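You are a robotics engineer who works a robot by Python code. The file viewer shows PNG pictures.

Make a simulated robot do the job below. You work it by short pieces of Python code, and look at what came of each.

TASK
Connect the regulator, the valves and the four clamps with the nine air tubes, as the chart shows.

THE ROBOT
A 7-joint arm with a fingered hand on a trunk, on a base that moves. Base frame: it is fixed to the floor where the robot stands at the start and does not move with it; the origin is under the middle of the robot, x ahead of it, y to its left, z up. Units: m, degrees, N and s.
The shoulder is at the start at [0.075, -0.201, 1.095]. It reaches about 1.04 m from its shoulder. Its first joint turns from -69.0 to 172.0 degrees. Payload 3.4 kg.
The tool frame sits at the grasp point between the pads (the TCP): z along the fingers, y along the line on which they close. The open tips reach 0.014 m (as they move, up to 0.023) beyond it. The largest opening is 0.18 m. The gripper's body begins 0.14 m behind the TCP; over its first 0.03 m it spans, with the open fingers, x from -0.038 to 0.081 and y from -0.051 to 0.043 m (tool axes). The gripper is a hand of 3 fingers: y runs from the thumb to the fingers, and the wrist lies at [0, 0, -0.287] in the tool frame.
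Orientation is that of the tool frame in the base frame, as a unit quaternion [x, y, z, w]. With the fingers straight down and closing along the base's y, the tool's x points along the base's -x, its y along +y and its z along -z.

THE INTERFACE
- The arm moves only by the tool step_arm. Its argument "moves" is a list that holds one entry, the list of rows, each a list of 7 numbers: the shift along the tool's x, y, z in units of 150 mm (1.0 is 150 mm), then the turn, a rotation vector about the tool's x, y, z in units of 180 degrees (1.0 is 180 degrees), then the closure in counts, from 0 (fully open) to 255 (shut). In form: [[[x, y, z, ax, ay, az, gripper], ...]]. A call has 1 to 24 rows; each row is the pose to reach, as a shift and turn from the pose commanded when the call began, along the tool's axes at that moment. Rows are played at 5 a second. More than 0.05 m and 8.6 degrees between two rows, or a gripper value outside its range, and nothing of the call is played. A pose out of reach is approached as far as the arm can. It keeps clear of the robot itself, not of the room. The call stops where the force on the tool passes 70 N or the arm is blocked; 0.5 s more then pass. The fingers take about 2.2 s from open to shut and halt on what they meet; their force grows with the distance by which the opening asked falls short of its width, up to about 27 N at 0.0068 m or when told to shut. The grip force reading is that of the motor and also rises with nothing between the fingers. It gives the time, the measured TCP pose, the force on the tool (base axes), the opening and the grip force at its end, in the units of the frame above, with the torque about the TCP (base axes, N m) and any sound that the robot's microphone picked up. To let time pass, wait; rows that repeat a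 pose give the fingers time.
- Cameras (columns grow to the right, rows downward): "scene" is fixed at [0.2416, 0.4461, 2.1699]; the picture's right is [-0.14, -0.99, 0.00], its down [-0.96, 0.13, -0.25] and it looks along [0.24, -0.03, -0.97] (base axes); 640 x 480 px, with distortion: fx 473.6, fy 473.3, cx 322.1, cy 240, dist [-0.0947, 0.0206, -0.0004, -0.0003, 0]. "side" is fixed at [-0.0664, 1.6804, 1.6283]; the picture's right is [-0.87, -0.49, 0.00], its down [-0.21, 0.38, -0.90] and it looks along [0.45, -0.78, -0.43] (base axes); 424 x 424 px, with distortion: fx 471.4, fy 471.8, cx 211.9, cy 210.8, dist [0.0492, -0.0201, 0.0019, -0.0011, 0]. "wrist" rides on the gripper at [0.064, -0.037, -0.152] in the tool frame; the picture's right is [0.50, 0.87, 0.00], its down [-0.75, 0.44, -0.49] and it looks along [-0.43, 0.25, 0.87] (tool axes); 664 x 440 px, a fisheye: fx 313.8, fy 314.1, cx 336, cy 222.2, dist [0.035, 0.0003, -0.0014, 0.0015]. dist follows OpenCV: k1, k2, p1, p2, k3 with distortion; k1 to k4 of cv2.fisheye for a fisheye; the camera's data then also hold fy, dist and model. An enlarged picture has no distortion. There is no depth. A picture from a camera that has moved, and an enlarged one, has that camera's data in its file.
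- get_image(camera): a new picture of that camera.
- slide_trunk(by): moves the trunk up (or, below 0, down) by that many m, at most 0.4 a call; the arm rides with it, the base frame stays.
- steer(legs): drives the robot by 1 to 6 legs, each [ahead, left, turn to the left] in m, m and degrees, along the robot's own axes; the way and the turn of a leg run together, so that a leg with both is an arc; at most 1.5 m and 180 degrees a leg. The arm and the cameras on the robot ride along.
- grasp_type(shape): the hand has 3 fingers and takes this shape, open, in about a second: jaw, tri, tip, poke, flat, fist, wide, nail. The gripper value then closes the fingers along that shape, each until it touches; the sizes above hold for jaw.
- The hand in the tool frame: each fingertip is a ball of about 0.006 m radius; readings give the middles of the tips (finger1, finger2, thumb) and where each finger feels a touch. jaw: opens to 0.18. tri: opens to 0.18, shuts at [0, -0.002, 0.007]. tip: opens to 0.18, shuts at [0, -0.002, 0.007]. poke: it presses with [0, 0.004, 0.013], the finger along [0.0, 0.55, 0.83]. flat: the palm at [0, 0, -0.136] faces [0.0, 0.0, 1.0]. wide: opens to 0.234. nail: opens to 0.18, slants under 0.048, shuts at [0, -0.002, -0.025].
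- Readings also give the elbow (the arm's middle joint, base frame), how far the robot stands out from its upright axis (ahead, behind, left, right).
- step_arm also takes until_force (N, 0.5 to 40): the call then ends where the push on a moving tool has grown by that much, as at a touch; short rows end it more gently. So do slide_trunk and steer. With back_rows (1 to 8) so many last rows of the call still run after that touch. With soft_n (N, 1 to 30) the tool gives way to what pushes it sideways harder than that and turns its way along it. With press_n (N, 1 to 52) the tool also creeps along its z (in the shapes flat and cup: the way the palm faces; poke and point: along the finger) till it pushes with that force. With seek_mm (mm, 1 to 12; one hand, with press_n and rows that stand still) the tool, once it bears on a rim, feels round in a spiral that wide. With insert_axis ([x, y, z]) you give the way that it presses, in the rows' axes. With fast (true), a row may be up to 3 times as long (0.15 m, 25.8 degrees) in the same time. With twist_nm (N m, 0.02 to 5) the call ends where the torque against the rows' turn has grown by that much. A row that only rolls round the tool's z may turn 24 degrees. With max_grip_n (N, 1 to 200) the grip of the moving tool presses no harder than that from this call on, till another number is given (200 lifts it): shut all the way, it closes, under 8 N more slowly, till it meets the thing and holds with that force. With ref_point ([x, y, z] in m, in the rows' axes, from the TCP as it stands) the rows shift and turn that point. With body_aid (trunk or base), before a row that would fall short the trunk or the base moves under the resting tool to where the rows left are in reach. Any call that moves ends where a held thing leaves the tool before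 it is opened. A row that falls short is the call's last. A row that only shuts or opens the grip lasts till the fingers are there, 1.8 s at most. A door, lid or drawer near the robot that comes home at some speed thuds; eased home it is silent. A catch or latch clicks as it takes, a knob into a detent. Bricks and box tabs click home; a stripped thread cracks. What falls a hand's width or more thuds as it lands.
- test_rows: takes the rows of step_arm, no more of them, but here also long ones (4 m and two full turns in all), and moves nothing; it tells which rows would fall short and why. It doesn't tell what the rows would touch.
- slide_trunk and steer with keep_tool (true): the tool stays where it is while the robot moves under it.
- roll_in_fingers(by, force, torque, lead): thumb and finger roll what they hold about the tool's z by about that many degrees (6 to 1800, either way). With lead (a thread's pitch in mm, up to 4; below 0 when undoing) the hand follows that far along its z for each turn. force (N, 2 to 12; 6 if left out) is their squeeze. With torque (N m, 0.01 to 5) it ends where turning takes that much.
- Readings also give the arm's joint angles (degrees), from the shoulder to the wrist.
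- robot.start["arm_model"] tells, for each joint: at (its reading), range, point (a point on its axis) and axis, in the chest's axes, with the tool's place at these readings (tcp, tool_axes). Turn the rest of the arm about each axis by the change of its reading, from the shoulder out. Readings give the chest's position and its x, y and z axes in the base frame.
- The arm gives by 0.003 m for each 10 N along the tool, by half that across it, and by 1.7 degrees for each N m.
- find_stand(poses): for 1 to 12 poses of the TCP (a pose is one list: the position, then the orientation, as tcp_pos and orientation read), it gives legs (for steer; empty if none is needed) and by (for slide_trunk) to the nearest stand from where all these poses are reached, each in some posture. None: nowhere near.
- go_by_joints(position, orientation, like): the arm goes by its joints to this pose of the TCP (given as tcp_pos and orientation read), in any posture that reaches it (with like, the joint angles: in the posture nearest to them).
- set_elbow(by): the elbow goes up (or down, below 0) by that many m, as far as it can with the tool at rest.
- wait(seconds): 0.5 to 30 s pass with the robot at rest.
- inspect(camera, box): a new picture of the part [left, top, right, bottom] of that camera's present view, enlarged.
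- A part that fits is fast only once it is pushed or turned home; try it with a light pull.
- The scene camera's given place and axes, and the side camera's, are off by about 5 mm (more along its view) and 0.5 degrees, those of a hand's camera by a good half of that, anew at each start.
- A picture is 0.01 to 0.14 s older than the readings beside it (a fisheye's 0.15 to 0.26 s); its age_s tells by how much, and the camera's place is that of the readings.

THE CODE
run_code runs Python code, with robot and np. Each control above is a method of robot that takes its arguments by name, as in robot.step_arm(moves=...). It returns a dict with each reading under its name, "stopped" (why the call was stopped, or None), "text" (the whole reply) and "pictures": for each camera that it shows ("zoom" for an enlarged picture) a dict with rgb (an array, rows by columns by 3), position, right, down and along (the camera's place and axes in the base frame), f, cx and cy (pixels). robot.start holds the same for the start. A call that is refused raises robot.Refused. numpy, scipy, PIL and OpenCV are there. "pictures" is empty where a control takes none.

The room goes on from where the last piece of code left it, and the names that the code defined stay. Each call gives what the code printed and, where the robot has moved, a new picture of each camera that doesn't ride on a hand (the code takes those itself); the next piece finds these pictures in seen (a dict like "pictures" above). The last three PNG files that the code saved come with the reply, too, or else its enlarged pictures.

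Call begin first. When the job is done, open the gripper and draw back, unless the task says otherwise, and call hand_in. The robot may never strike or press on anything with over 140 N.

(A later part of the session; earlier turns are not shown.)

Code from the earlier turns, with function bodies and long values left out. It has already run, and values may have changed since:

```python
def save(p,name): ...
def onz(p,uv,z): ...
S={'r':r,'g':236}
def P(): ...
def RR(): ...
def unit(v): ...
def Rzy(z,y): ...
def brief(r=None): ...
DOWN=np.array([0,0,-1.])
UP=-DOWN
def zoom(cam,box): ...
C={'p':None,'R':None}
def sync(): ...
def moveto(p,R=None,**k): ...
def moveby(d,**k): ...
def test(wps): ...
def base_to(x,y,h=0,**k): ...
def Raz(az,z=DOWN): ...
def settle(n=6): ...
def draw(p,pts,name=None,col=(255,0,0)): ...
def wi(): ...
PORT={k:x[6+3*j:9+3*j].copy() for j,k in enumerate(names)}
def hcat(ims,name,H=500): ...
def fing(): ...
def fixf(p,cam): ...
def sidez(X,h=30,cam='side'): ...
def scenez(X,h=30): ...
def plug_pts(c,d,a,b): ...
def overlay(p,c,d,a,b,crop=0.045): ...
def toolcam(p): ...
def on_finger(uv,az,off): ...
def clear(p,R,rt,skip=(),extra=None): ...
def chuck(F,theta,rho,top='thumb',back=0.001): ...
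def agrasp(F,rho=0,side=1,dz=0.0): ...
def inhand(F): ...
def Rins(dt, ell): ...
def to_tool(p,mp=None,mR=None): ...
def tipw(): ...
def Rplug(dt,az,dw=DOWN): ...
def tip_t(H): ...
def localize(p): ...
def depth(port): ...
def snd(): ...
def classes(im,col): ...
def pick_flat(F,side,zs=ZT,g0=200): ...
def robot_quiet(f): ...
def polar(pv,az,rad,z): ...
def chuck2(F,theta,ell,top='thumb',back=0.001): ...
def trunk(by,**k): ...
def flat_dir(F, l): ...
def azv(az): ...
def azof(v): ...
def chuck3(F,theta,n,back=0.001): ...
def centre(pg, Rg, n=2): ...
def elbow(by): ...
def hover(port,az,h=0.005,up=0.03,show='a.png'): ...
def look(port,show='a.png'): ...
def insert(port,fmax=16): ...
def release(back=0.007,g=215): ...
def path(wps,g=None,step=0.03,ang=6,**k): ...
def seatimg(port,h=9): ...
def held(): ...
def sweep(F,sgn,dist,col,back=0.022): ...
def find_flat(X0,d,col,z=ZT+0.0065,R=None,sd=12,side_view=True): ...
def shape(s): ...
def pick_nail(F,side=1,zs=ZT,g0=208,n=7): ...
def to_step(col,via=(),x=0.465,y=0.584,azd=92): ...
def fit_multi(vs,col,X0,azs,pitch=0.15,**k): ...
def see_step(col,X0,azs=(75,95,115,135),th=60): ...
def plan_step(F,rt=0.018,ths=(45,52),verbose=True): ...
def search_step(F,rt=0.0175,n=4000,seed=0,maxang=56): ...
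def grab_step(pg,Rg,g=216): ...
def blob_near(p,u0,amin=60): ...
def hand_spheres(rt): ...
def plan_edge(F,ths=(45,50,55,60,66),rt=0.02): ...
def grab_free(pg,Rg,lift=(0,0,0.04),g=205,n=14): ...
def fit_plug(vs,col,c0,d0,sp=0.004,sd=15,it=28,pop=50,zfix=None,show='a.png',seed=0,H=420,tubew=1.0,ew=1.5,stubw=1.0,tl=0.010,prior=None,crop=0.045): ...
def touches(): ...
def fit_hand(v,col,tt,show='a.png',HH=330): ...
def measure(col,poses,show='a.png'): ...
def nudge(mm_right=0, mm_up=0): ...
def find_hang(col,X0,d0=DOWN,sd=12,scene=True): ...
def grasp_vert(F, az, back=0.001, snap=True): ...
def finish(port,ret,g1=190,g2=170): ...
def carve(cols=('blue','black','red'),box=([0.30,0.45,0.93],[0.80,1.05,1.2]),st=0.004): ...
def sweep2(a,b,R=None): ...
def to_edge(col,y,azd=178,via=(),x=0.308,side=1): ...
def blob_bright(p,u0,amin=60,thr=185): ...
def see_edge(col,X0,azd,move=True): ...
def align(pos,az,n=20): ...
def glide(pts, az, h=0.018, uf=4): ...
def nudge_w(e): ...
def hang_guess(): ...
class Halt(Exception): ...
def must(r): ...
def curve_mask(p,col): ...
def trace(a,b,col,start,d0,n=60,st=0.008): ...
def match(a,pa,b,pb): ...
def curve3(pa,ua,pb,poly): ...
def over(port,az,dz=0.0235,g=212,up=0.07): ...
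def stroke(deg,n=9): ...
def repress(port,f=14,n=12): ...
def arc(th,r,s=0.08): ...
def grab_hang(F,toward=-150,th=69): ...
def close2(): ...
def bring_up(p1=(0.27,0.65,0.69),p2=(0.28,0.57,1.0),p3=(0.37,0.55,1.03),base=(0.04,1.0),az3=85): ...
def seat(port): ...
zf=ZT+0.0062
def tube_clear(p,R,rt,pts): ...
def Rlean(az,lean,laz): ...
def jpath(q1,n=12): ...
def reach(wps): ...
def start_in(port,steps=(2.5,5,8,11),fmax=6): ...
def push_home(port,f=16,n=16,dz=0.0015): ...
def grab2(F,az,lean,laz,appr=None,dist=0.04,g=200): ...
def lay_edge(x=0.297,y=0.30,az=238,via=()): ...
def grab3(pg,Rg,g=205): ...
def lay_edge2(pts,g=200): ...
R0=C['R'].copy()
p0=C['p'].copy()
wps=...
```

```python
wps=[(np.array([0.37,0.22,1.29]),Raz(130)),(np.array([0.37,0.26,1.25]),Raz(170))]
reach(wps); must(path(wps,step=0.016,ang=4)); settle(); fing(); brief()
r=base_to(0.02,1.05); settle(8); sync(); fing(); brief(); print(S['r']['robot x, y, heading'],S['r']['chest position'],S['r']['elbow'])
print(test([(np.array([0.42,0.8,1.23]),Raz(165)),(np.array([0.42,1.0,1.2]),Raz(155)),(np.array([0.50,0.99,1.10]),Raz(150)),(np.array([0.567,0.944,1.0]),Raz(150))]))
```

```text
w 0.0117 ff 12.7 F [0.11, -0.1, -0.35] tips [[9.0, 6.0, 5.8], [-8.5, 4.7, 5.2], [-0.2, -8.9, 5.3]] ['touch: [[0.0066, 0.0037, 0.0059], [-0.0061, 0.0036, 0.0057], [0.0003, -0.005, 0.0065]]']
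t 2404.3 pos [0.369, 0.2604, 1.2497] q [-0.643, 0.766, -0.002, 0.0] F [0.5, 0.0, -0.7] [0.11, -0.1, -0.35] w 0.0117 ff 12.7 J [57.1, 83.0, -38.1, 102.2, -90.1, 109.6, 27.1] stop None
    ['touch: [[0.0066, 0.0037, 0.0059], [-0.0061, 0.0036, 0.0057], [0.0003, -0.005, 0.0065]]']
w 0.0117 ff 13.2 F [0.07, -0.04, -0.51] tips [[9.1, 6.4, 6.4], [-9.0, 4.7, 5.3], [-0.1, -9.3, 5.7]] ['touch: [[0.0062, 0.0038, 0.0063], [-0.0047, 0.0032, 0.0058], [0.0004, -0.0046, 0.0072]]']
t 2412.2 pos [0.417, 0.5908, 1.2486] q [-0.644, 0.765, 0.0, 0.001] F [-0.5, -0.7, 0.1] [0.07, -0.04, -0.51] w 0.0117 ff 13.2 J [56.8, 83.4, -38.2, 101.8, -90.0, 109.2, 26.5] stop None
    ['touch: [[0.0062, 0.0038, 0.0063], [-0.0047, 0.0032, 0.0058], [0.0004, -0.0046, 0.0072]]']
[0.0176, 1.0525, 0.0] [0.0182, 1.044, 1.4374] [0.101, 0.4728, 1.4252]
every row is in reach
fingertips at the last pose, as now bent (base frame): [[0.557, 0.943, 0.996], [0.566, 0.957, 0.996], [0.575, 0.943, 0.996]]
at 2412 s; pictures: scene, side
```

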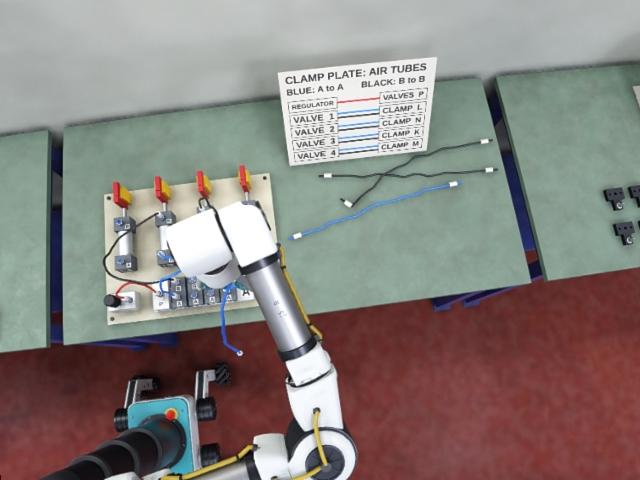

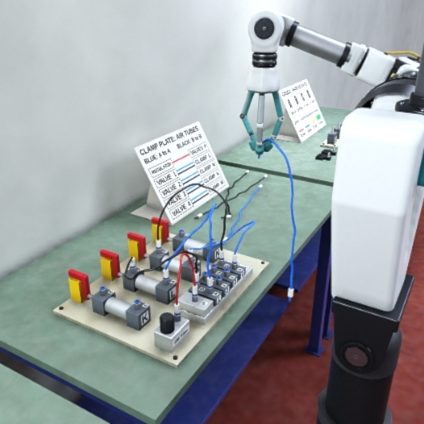

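```python
wps=[(np.array([0.42,0.8,1.24]),Raz(170)),(np.array([0.42,1.0,1.2]),Raz(170)),(np.array([0.43,1.03,1.06]),Raz(175))]
reach(wps); must(path(wps,step=0.018,ang=4)); settle(); fing(); brief()
H=measure('blue',[(np.array([0.43,1.03,1.05]),185),(np.array([0.43,1.03,1.05]),150)])
```

```text
w 0.0119 ff 13.0 F [0.0, 0.1, -0.34] tips [[8.2, 5.8, 5.8], [-8.6, 4.9, 6.4], [-0.1, -9.3, 5.7]] ['touch: [[0.006, 0.0031, 0.0058], [-0.0055, 0.0036, 0.0057], [-0.0001, -0.0059, 0.0074]]']
t 2425.2 pos [0.4302, 1.0341, 1.0601] q [-0.673, 0.74, -0.003, -0.001] F [0.6, 0.7, 0.1] [0.0, 0.1, -0.34] w 0.0119 ff 13.0 J [78.7, 30.4, -88.2, 107.2, -100.9, 89.5, 82.0] stop None
    ['touch: [[0.006, 0.0031, 0.0058], [-0.0055, 0.0036, 0.0057], [-0.0001, -0.0059, 0.0074]]']
c [0.5075 0.3473 7.7713] d [ 0.0916 -0.1685  0.9814] tilt 11 tip [ 2.9803 -4.2025 34.27  ] contacts [ 0.0667 -0.1167  6.4333]
w 0.0118 ff 13.1 F [-0.09, -0.16, -0.13] tips [[8.8, 5.4, 5.7], [-8.4, 5.0, 5.7], [-0.1, -9.3, 5.7]] ['touch: [[0.006, 0.0023, 0.0061], [-0.0064, 0.0035, 0.006], [0.0004, -0.0058, 0.0073]]']
at 2430 s; pictures: scene, side, a.png
```

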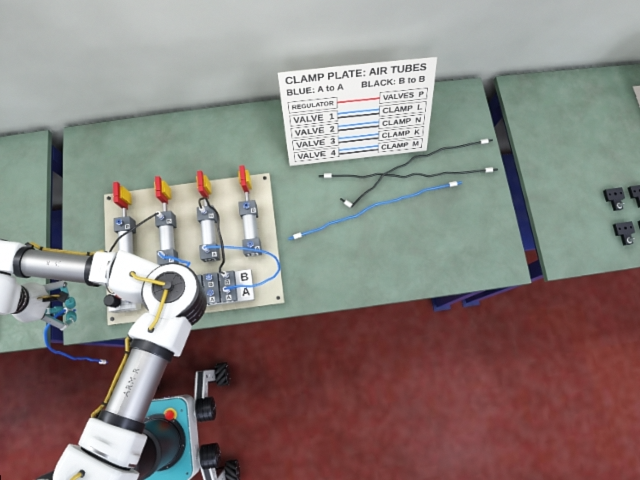

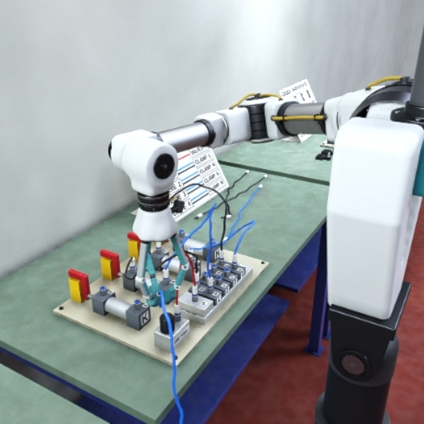

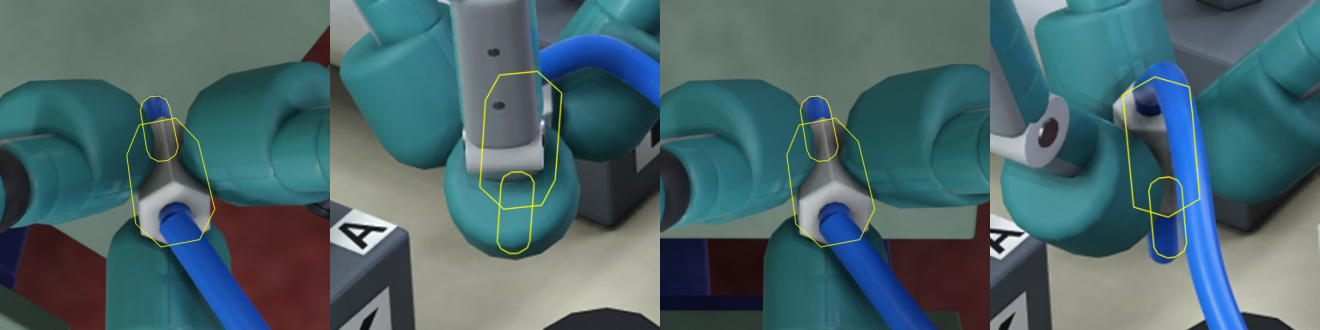

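```python
Ri=Rplug(H['d'],155)
pA=PORT['KA']+[0,0,0.085]-Ri@tip_t(H)
reach([(pA,Ri),(pA-[0,0,0.1],Ri)])
must(glide([[0.47,1.01,1.03],[*PORT['KA'][:2],1.02]],155,uf=3)); settle(); fing(); brief()
hcat([draw(wi(),{'KA':PORT['KA']}),draw(sidez(PORT['KA']+[-0.03,0,0.05],70),{'KA':PORT['KA']})],'b.png',560)
```

```text
w 0.0118 ff 13.2 F [0.21, 0.06, -0.13] tips [[8.8, 5.4, 5.7], [-8.0, 5.1, 6.1], [-0.1, -9.3, 5.7]] ['touch: [[0.0059, 0.0036, 0.0059], [-0.0054, 0.0035, 0.0067], [-0.0006, -0.006, 0.0067]]']
t 2441.5 pos [0.5688, 0.9473, 1.0549] q [-0.531, 0.842, 0.096, -0.005] F [0.0, -0.2, 0.7] [0.21, 0.06, -0.13] w 0.0118 ff 13.2 J [74.7, 36.8, -80.3, 79.3, -91.4, 87.1, 66.6] stop None
    ['touch: [[0.0059, 0.0036, 0.0059], [-0.0054, 0.0035, 0.0067], [-0.0006, -0.006, 0.0067]]']
at 2442 s; pictures: scene, side, b.png
```

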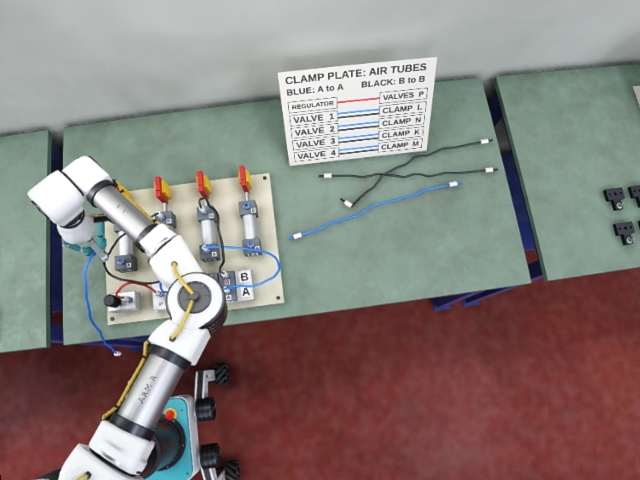

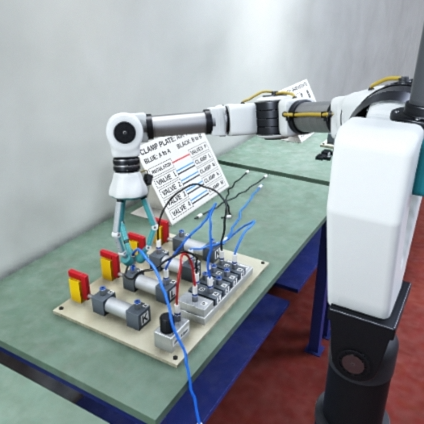

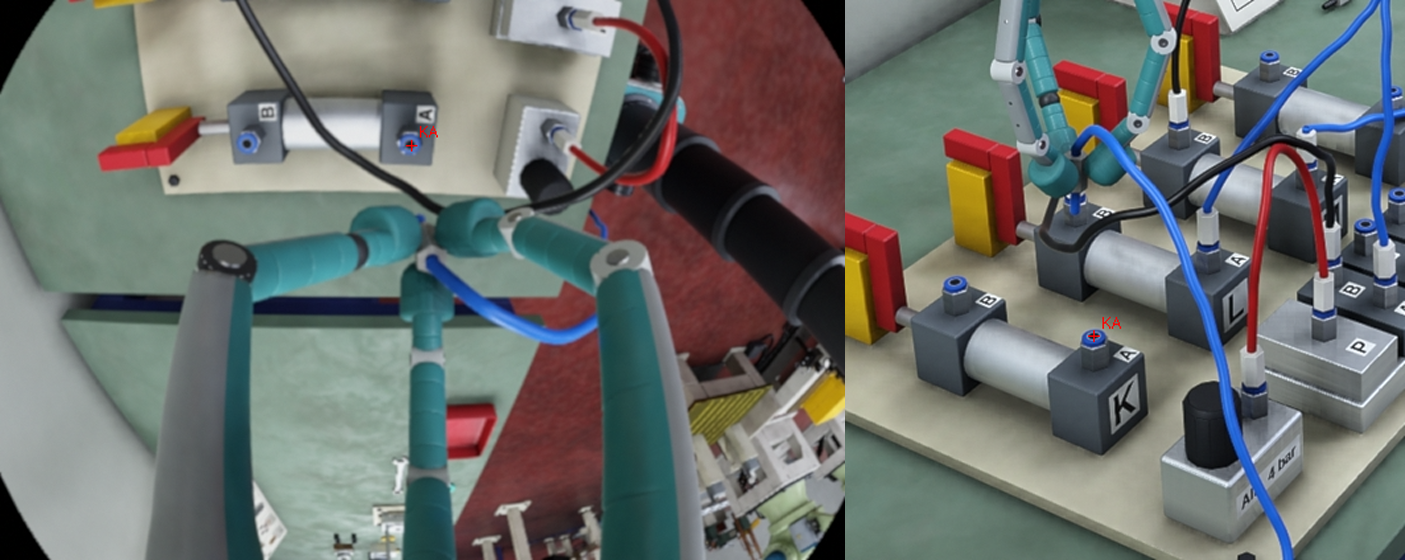

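```python
w=wi(); s=sidez(PORT['KA']+[-0.03,0,0.05],70)
k1=440/560; k2=s['rgb'].shape[0]/560
poly=np.array([(1052,200),(1043,232),(1060,246),(1085,243),(1110,221),(1150,210),(1200,178),(1250,148),(1290,141),(1325,160)],float); poly[:,0]-=845; poly*=k2
ua=np.array([(300,105),(335,145),(380,175),(420,195),(560,200),(620,170),(660,120)],float)*k1
o=curve3(w,ua,s,poly)
```

```text
[235.7143  82.5   ] [[0.633, 0.909, 0.962]] 0.0015
[263.2143 113.9286] [[0.611, 0.921, 0.999], [0.612, 0.928, 0.977]] 0.0001
[298.5714 137.5   ] [[0.588, 0.942, 0.986]] 0.0001
[330.     153.2143] [[0.566, 0.948, 0.998]] 0.0002
[440.     157.1429] [[0.509, 0.926, 1.04]] 0.0005
[487.1429 133.5714] [[0.492, 0.904, 1.052]] 0.0006
[518.5714  94.2857] [[0.482, 0.879, 1.054]] 0.0003
at 2444 s; pictures: 2595_zoom.png
```

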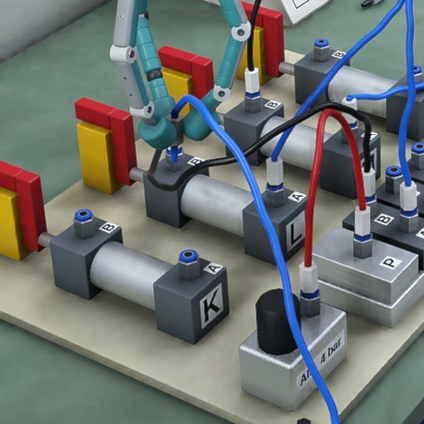

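```python
must(glide([[0.562,1.015,1.02],[0.562,1.015,0.948],[0.566,0.97,0.948],[*PORT['KA'][:2],0.946]],155,uf=3)); settle(); fing()
i0=wi()
a,b=hover('KA',155,up=0)
hcat([draw(wi(),{'KA':PORT['KA']}),draw(sidez(PORT['KA']+[-0.03,0,0.05],70),{'KA':PORT['KA']})],'b.png',500)
```

```text
w 0.0112 ff 13.1 F [-0.04, 0.0, -0.11] tips [[8.8, 5.4, 5.7], [-8.0, 5.1, 6.1], [0.2, -7.9, 5.8]] ['touch: [[0.006, 0.0031, 0.0055], [-0.0045, 0.0043, 0.0065], [0.0, -0.0058, 0.0068]]']
clear (0.0282, 'Ka', 30)
seen 1 offset [0.5132 3.968  2.3303] [0.5132 3.968  2.3303]
w 0.0111 ff 13.4 F [-0.56, 0.49, -0.59] tips [[10.0, 6.1, 7.7], [-7.5, 5.8, 7.4], [0.2, -7.9, 5.8]] ['touch: [[0.006, 0.0044, 0.0051], [-0.005, 0.0041, 0.0065], [0.0001, -0.0034, 0.0075]]']
at 2458 s; pictures: scene, side, a.png, b.png
```

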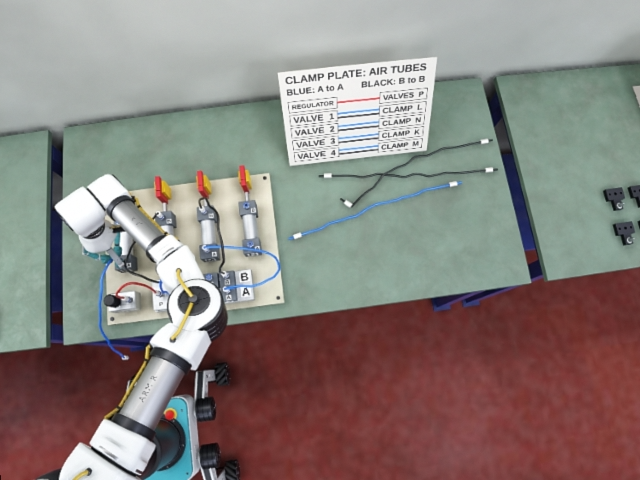

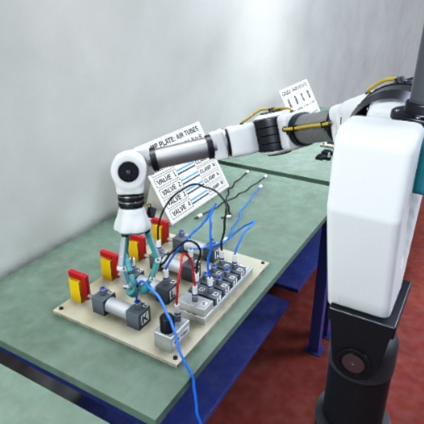

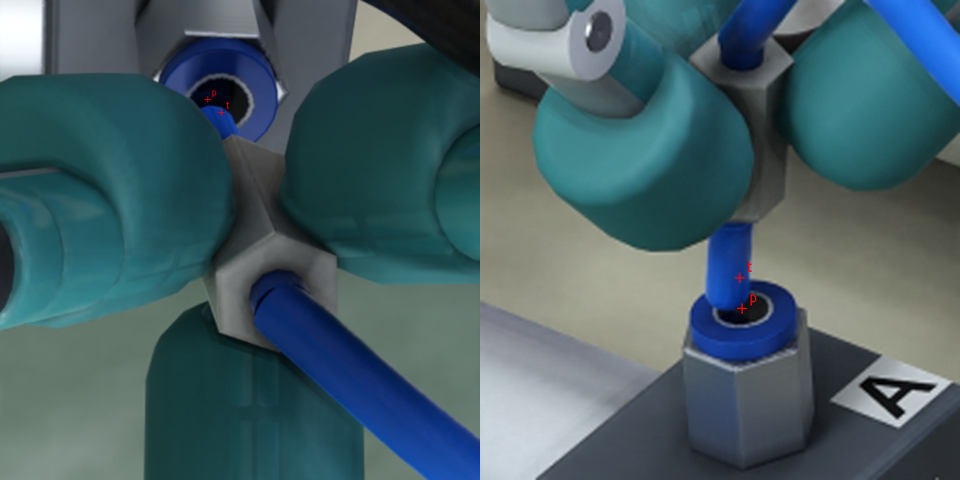

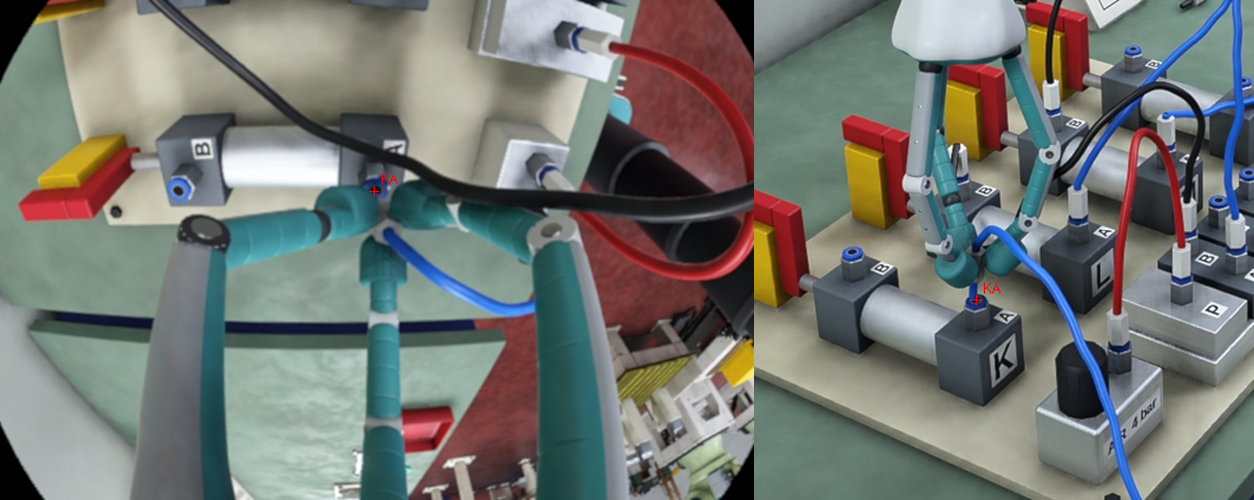

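```python
print((P()-C['p'])*1000)
nudge_w([0.4,2.6,0]); print((P()-C['p'])*1000); fing(); a,b=look('KA')
```

```text
[-1.1868 -0.932  -0.2697]
[-1.7868 -0.332  -0.5697]
w 0.0111 ff 13.3 F [-0.06, 0.23, 0.18] tips [[10.0, 6.1, 7.7], [-7.5, 5.8, 7.4], [0.2, -7.9, 5.8]] ['touch: [[0.0068, 0.0039, 0.0067], [-0.0049, 0.0034, 0.0063], [0.0001, -0.004, 0.0069]]']
at 2459 s; pictures: scene, side, a.png
```

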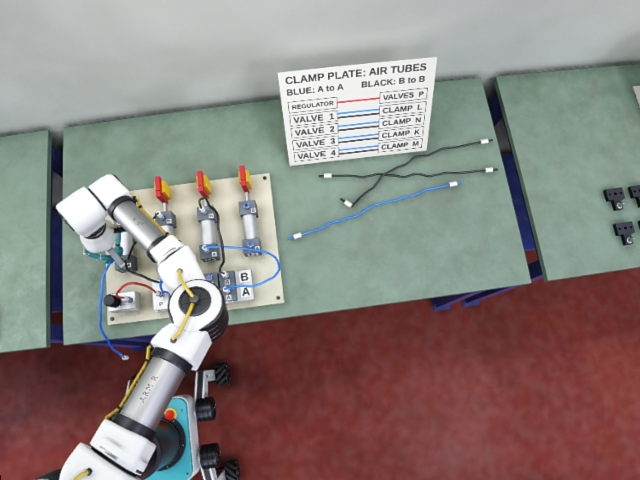

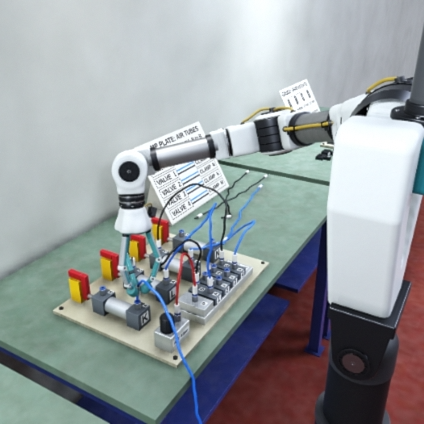

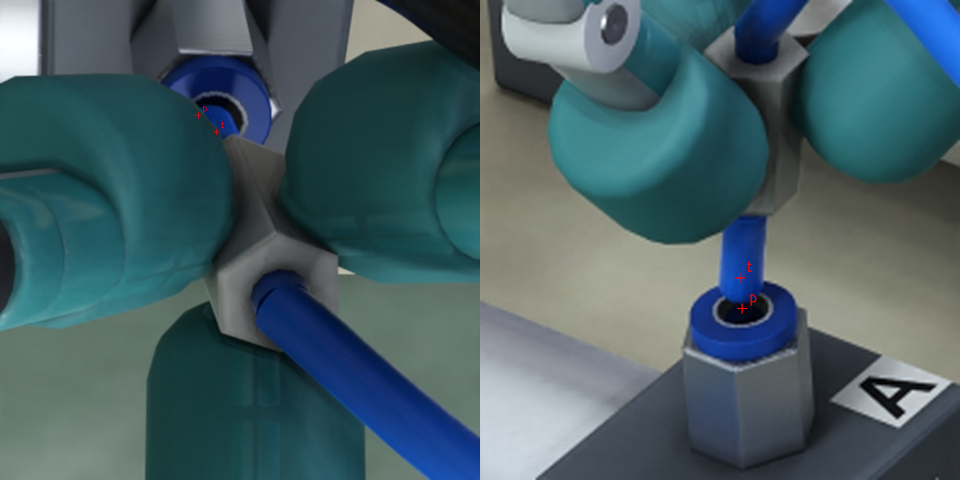

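```python
print(seat('KA'))
```

```text
(2.5, np.float64(2.4), [-0.7, 0.2, 2.5], 0.0111)
(5, np.float64(3.0), [-1.1, 0.5, 5.4], 0.0112)
(10, np.float64(5.6), [-0.4, 0.6, 9.7], 0.0112)
(15, np.float64(8.9), [-0.1, 0.8, 12.4], 0.0118)
(19, np.float64(14.1), [-0.4, 1.6, 10.2], 0.0117)
(21, np.float64(14.2), [-0.6, 1.5, 12.8], 0.0118)
(22.5, np.float64(14.6), [-0.1, 0.9, 14.7], 0.0119)
(24, np.float64(14.7), [-0.8, 0.8, 16.9], 0.0117)
released at [-0.57, 2.04, 8.13]
w 0.0266 ff 0.1 F [-0.5, 0.47, 0.55] tips [[17.4, 10.2, 7.7], [-17.1, 10.6, 8.3], [-0.7, -19.9, 6.8]] []
True
at 2480 s; pictures: scene, side, a.png
```

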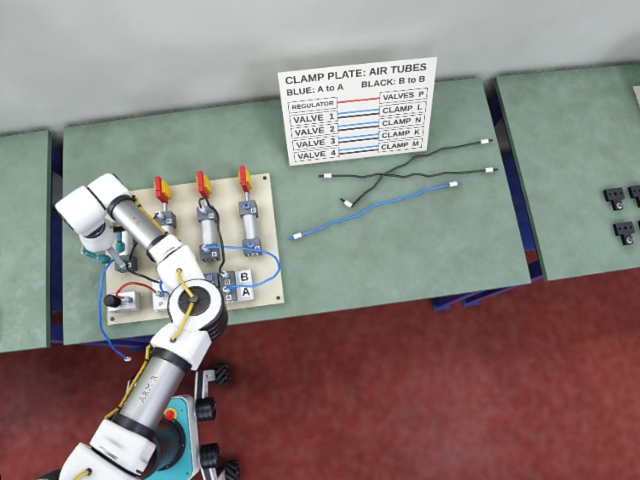

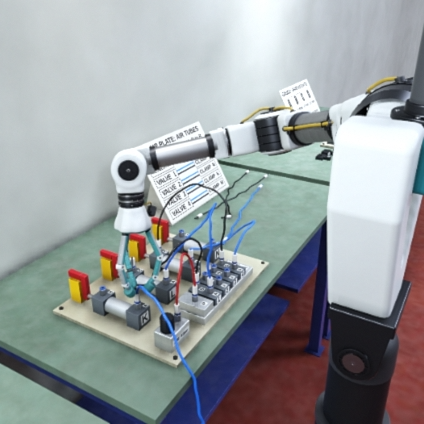

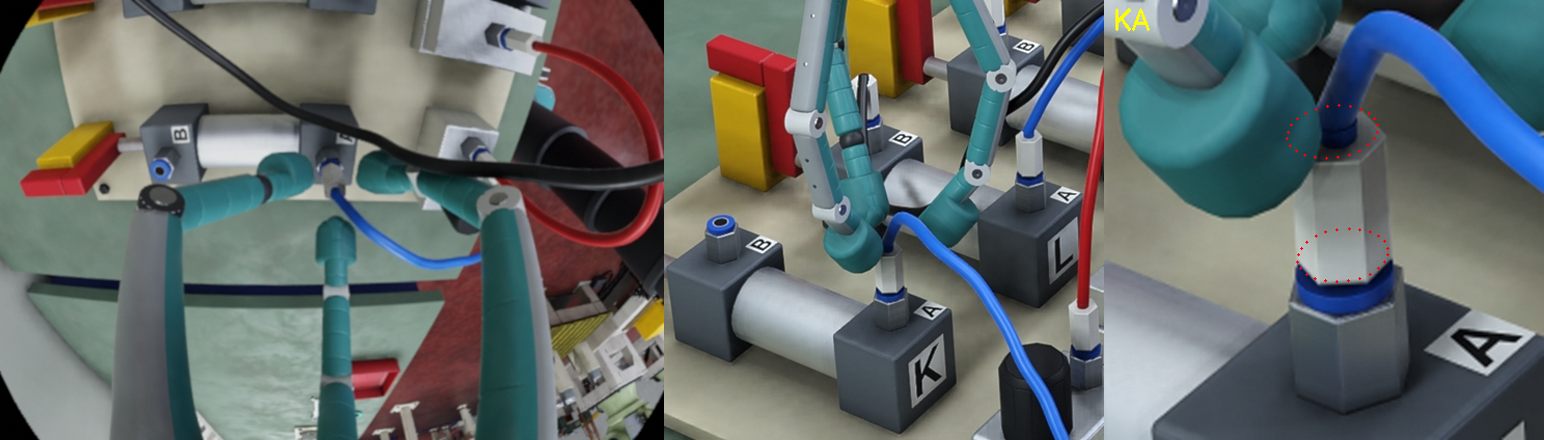

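```python
must(moveby([0,0,0.02],step=0.006,until_force=2.5))
must(moveby([0.01,0.05,0.02],step=0.008,until_force=2.5))
must(moveby([0,0.0,0.10],step=0.01,until_force=2.5)); settle()
hcat([wi(),sidez(PORT['KA']+[-0.03,0,0.03],80),seatimg('KA')],'a.png',440)
```

```text
at 2489 s; pictures: scene, side, a.png
```

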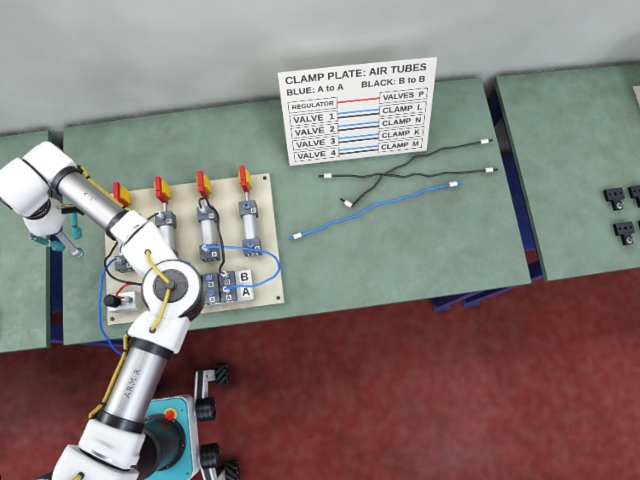

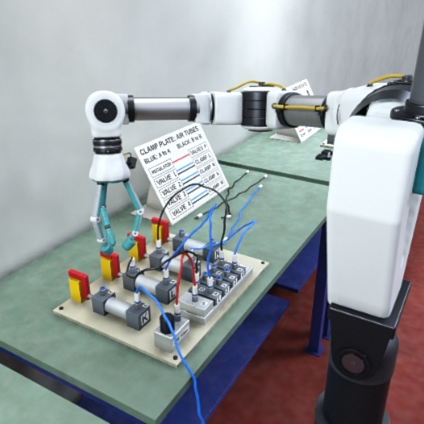

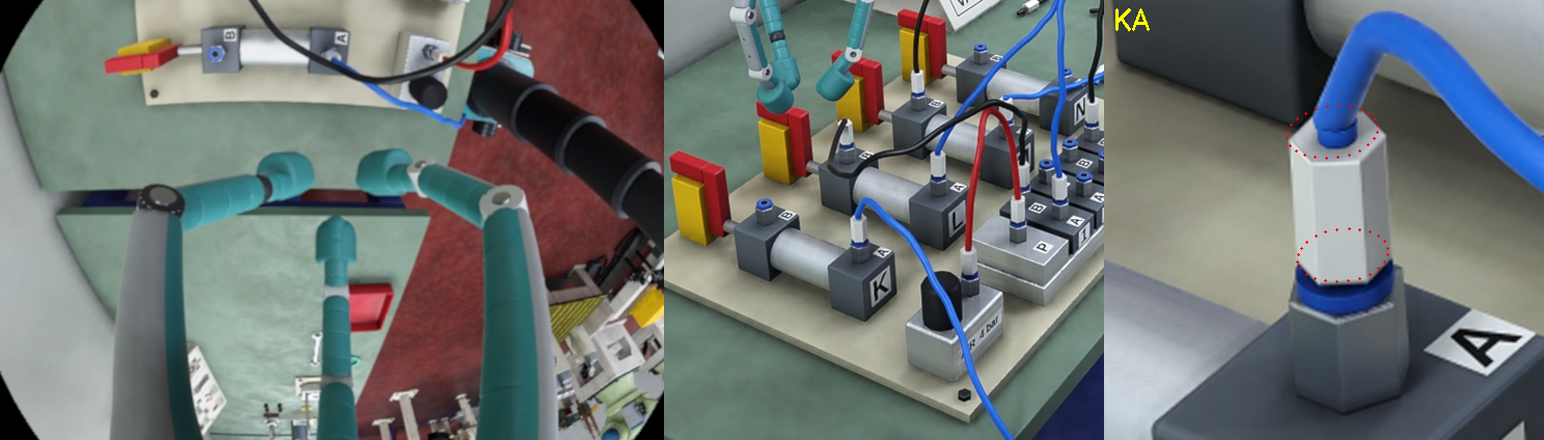

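```python
wps=[(np.array([0.55,0.99,1.25]),Raz(140)),(np.array([0.45,0.62,1.27]),Raz(100))]
reach(wps); must(path(wps,step=0.03,ang=6))
r=base_to(0.0,0.55); settle(8); sync(); brief(); print(S['r']['robot x, y, heading'],S['r']['chest position'],S['r']['elbow'])
k=fixf(zoom('scene',[275,125,525,312]),'scene'); save(k,'c.png'); print(k['rgb'].shape)
```

```text
t 2499.8 pos [0.4336, 0.1111, 1.2708] q [-0.087, 0.996, -0.002, -0.002] F [0.0, 0.1, -0.3] [0.0, 0.0, -0.19] w 0.0259 ff 0.0 J [96.3, 78.1, -77.5, 97.8, -86.7, 108.7, 100.2] stop None
[0.0008, 0.545, -0.2] [0.0031, 0.5353, 1.4299] [0.1305, -0.0267, 1.4483]
(480, 640, 3)
at 2500 s; pictures: scene, side, c.png
```

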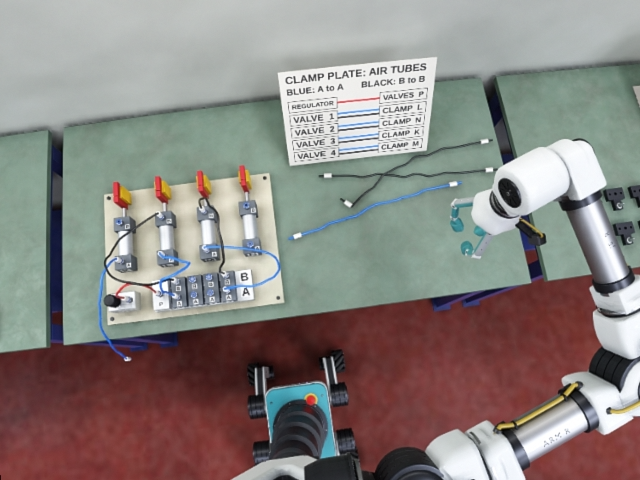

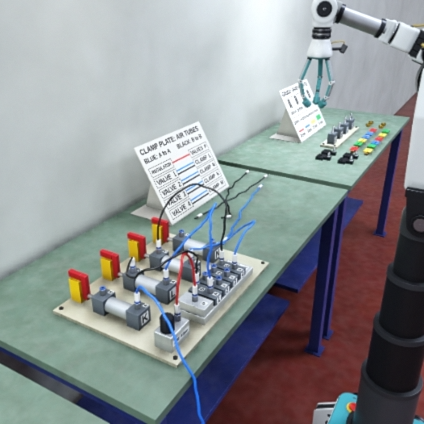

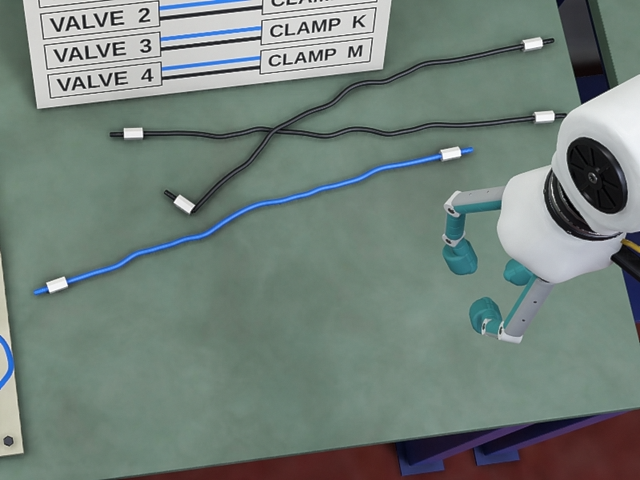

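```python
for n,uv in dict(bR=(451,153),bRt=(472,150),bL=(57,284),b1=(380,168),k1=(380,131),k2=(451,124),kaR=(544,117),kbR=(533,44),kbL=(184,204),kaL=(133,133),b0=(330,187)).items(): print(n,onz(k,np.array(uv,float),zf).round(3))
```

```text
bR [ 0.679 -0.03   0.856]
bRt [ 0.679 -0.056  0.856]
bL [0.586 0.454 0.856]
b1 [0.673 0.057 0.856]
k1 [0.719 0.048 0.856]
k2 [ 0.715 -0.038  0.856]
kaR [ 0.708 -0.151  0.856]
kbR [ 0.803 -0.159  0.856]
kbL [0.661 0.294 0.856]
kaL [0.758 0.34  0.856]
b0 [0.658 0.12  0.856]
at 2500 s; pictures: none, as the robot has not moved
```

```python
shape('jaw')
reach([(np.array([0.696,0.05,1.0]),Raz(90)),(np.array([0.696,0.05,0.865]),Raz(90)),(np.array([0.61,0.04,0.865]),Raz(90))])
sweep2([0.697,0.052],[0.625,0.04],Raz(90))
must(moveto([0.50,-0.10,1.05],step=0.025)); settle()
k=fixf(zoom('scene',[275,125,525,312]),'scene'); save(k,'c.png')
```

```text
Traceback (most recent call last):
  File "code266", line 2, in <module>
    reach([(np.array([0.696,0.05,1.0]),Raz(90)),(np.array([0.696,0.05,0.865]),Raz(90)),(np.array([0.61,0.04,0.865]),Raz(90))])
    ~~~~~^^^^^^^^^^^^^^^^^^^^^^^^^^^^^^^^^^^^^^^^^^^^^^^^^^^^^^^^^^^^^^^^^^^^^^^^^^^^^^^^^^^^^^^^^^^^^^^^^^^^^^^^^^^^^^^^^^^^^
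  File "code202", line 6, in reach
    if 'every row' not in t: raise Halt(t)
                             ^^^^^^^^^^^^^
Halt: would fall short: row 1, 2, 3 (row 1: joint 4 at its end (1 is at the shoulder); short by 0.007 m and 0.0 degrees; another posture of the arm reaches the last pose; with body_aid the robot looks for a place from which the rows are in reach)
at 2501 s; pictures: scene, side
```

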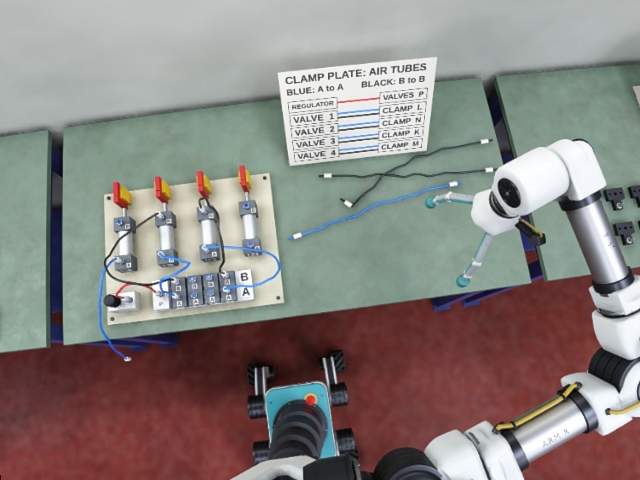

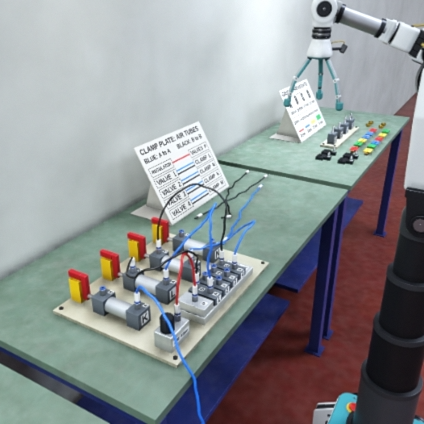

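```python
print(S['r']['stands out'])
must(moveto([0.42,0.25,1.2],Raz(90),g=245,step=0.03))
r=base_to(0.06,0.36); settle(8); sync(); print(S['r']['robot x, y, heading'],S['r']['chest position'],S['r']['elbow'])
reach([(np.array([0.696,0.05,1.0]),Raz(90)),(np.array([0.696,0.05,0.865]),Raz(90)),(np.array([0.61,0.04,0.865]),Raz(90))])
sweep2([0.697,0.052],[0.625,0.04],Raz(90))
must(moveto([0.50,-0.15,1.05],step=0.025)); settle(); brief()
k=fixf(zoom('scene',[275,125,525,312]),'scene'); save(k,'c.png')
```

```text
[0.516, 0.287, 0.254, 0.648]
[0.0605, 0.3603, 0.1] [0.0615, 0.3532, 1.4291] [0.2467, -0.1876, 1.4338]
t 2525.6 pos [0.5, -0.1506, 1.0509] q [-0.002, 1.0, 0.0, -0.001] F [-0.1, 0.3, -0.1] [0.03, -0.03, -0.05] w 0.0068 ff 0.0 J [71.7, 82.8, -82.1, 89.8, -92.6, 79.8, 97.0] stop None
at 2526 s; pictures: scene, side, c.png
```

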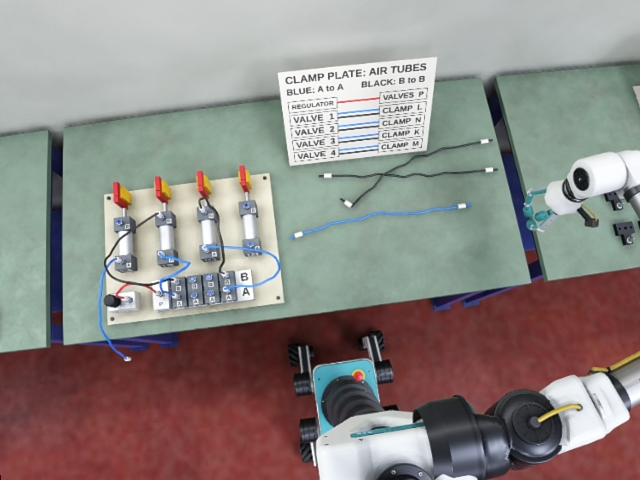

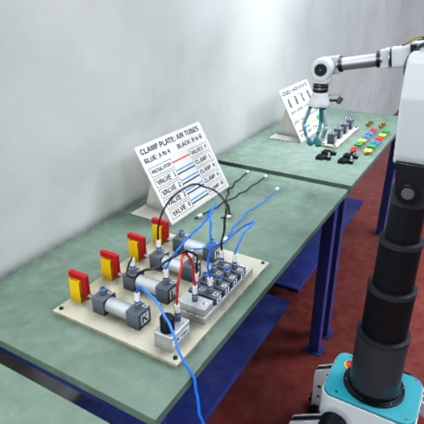

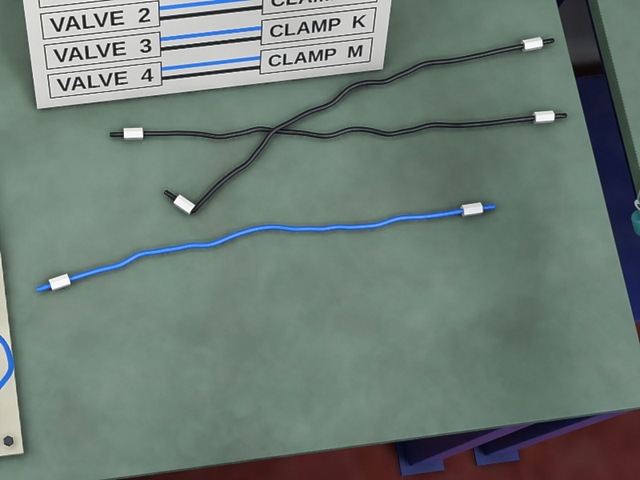

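```python
import linecache
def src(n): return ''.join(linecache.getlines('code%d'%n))
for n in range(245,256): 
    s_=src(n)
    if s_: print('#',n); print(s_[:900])
X=onz(k,np.array([472,209.]),zf); Xt=onz(k,np.array([494,207.]),zf); d=unit(Xt-X); print(X,azof(d))
F=find_flat(X,d,'blue',z=zf,side_view=False,R=Rzy(DOWN,-np.cross(UP,d))); brief()
```

```text
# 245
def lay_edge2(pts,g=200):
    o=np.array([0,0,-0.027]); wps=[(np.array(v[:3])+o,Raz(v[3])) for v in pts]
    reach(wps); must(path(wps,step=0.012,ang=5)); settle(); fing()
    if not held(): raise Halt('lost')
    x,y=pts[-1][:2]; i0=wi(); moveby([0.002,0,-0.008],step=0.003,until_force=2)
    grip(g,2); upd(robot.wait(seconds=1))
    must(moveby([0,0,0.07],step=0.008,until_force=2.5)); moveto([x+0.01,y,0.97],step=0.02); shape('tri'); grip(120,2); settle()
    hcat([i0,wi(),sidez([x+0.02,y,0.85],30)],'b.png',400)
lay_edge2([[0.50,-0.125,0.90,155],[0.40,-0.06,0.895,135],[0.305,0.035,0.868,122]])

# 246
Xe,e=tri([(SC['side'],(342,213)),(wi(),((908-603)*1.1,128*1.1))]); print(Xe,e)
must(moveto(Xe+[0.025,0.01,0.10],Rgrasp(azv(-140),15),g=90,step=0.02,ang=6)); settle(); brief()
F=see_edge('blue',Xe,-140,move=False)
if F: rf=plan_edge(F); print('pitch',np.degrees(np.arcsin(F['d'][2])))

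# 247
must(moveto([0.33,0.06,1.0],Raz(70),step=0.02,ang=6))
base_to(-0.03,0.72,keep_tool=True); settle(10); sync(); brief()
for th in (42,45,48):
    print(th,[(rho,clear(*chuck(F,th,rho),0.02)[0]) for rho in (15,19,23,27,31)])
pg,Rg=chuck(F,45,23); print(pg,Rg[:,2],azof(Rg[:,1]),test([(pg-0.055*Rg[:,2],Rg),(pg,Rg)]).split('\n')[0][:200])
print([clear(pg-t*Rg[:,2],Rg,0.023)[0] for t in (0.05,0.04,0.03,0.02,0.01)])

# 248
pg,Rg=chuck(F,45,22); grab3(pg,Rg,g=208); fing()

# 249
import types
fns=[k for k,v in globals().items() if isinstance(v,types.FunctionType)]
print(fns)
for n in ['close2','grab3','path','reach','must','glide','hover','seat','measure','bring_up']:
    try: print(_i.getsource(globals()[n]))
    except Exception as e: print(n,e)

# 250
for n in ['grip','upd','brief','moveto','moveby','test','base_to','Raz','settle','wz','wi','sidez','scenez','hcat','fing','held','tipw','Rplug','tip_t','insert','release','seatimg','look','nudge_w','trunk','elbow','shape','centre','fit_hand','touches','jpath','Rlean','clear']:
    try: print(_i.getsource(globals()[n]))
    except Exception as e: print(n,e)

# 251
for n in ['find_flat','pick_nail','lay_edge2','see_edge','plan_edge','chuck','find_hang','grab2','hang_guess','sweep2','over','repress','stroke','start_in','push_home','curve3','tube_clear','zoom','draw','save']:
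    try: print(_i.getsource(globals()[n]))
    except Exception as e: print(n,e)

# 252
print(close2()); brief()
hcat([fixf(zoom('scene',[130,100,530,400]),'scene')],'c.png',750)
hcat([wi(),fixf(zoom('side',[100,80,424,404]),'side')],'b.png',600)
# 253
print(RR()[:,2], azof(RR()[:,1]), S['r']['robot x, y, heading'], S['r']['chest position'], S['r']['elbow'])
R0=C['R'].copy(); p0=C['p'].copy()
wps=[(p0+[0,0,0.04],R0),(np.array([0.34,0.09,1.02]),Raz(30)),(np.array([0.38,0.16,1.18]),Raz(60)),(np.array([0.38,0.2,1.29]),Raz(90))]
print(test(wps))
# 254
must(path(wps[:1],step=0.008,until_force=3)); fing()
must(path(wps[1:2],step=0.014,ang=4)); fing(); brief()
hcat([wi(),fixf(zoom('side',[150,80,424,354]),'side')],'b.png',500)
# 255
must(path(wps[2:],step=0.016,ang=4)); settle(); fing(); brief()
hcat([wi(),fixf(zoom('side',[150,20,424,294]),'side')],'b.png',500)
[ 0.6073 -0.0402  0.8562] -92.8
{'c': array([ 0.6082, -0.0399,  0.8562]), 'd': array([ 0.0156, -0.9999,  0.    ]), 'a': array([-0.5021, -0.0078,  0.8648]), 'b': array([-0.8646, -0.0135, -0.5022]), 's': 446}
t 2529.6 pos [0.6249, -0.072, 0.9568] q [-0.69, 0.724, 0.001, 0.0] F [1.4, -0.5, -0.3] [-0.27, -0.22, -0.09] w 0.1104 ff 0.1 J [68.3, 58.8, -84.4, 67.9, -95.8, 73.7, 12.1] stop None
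at 2530 s; pictures: scene, side, a.png
```

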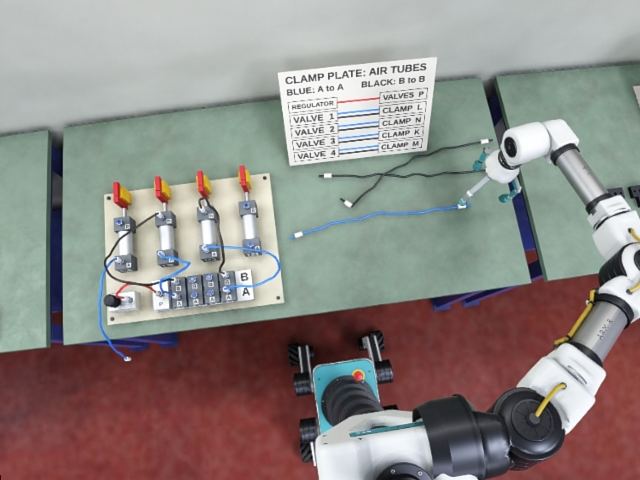

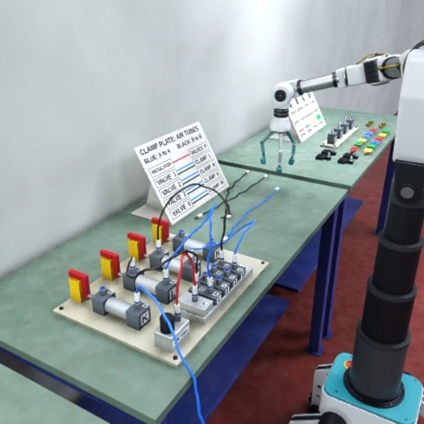

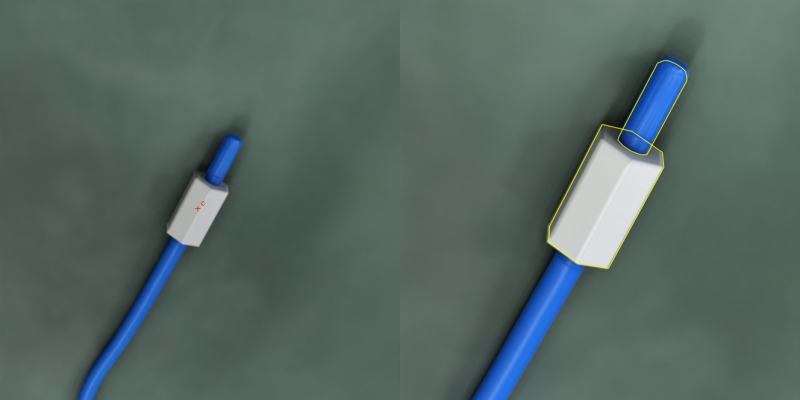

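```python
r=pick_nail(F,side=-1); print(held())
```

```text
touch z 0.8324
w 0.0329 ff 0.1 F [-0.2, 0.0, 0.1] tips [[20.9, 10.9, -24.2], [-20.2, 11.8, -24.2], [0.6, -22.5, -25.7]] ['touch: [-, -, [-0.0024, -0.0227, -0.0161]]']
w 0.0171 ff 7.3 F [-0.66, -0.35, 3.0] tips [[12.1, 7.5, -25.8], [-10.0, 7.6, -25.3], [-0.2, -13.9, -25.7]] ['touch: [[0.0089, 0.0041, -0.0252], [-0.0103, 0.0018, -0.0251], [-0.0006, -0.0115, -0.0247]]']
w 0.0158 ff 4.9 F [-0.01, 0.16, -0.07] tips [[11.1, 6.5, -26.0], [-11.6, 6.4, -24.6], [0.5, -13.3, -25.6]] ['touch: [[0.0101, 0.0023, -0.0256], [-0.0087, 0.0004, -0.0209], [-0.0009, -0.0103, -0.0236]]']
True
at 2545 s; pictures: scene, side, b.png
```

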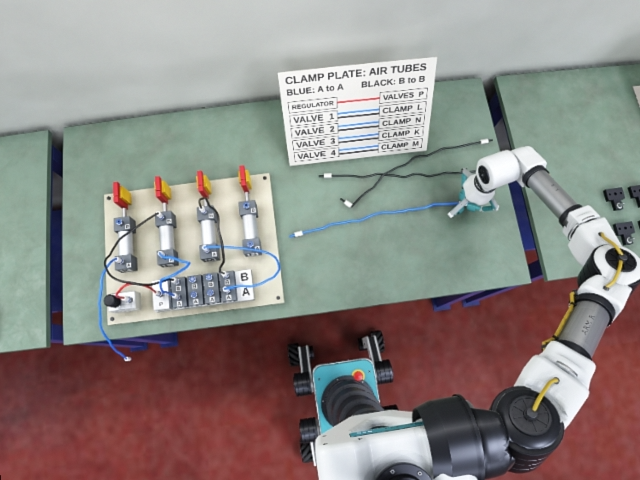

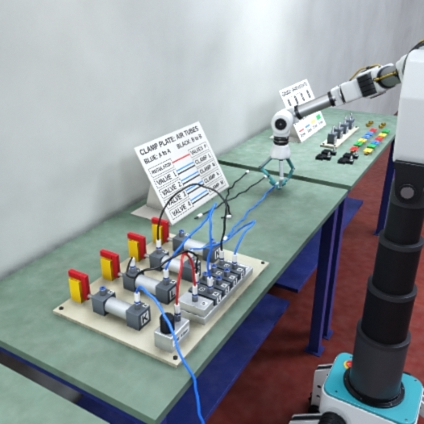

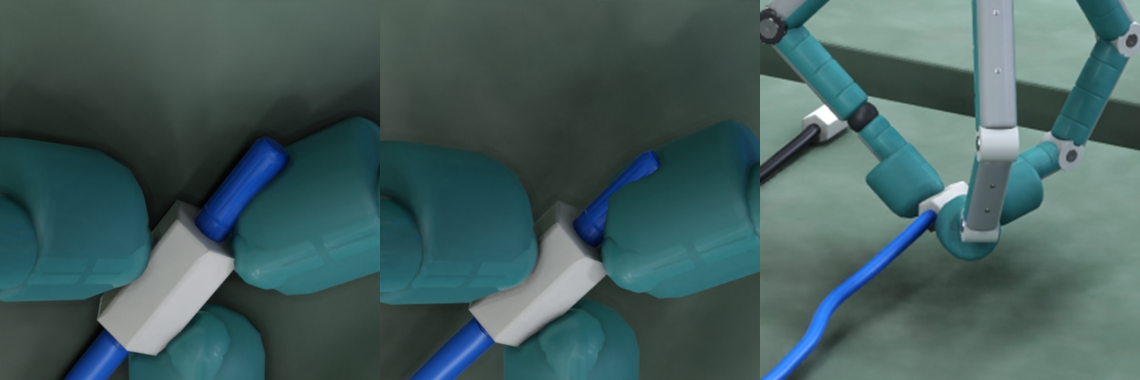

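```python
must(path([(np.array([0.50,-0.04,0.885-0.027]),Raz(173))],step=0.01,ang=4)); fing()
base_to(-0.02,0.58,keep_tool=True); settle(10); sync(); fing(); brief()
lay_edge2([[0.41,-0.01,0.883,163],[0.303,0.045,0.868,152]])
```

```text
w 0.0144 ff 7.3 F [-0.1, -0.4, -0.9] tips [[11.1, 6.5, -26.0], [-11.6, 6.4, -24.6], [0.5, -13.3, -25.6]] ['touch: [[0.0085, 0.0017, -0.0225], [-0.009, 0.0003, -0.0205], [-0.0011, -0.0101, -0.0242]]']
w 0.0143 ff 6.7 F [-0.11, -0.13, -0.14] tips [[10.1, 5.2, -26.2], [-9.9, 5.7, -26.2], [0.5, -13.3, -25.6]] ['touch: [[0.0084, 0.0012, -0.0219], [-0.0087, 0.0014, -0.0209], [0.0, -0.0091, -0.0238]]']
t 2553.5 pos [0.4994, -0.0407, 0.8553] q [-0.663, 0.749, 0.001, 0.001] F [1.3, -0.8, -0.2] [-0.11, -0.13, -0.14] w 0.0143 ff 6.7 J [55.6, 57.8, -81.0, 35.7, -83.5, 63.4, -18.2] stop None
    ['touch: [[0.0084, 0.0012, -0.0219], [-0.0087, 0.0014, -0.0209], [0.0, -0.0091, -0.0238]]']
w 0.0144 ff 6.6 F [0.14, -0.07, -0.1] tips [[10.1, 5.2, -26.2], [-9.4, 4.3, -24.8], [-0.4, -12.5, -27.0]] ['touch: [[0.0085, 0.0014, -0.0215], [-0.0082, 0.0002, -0.0211], [0.0003, -0.0103, -0.0238]]']
at 2571 s; pictures: scene, side, b.png
```

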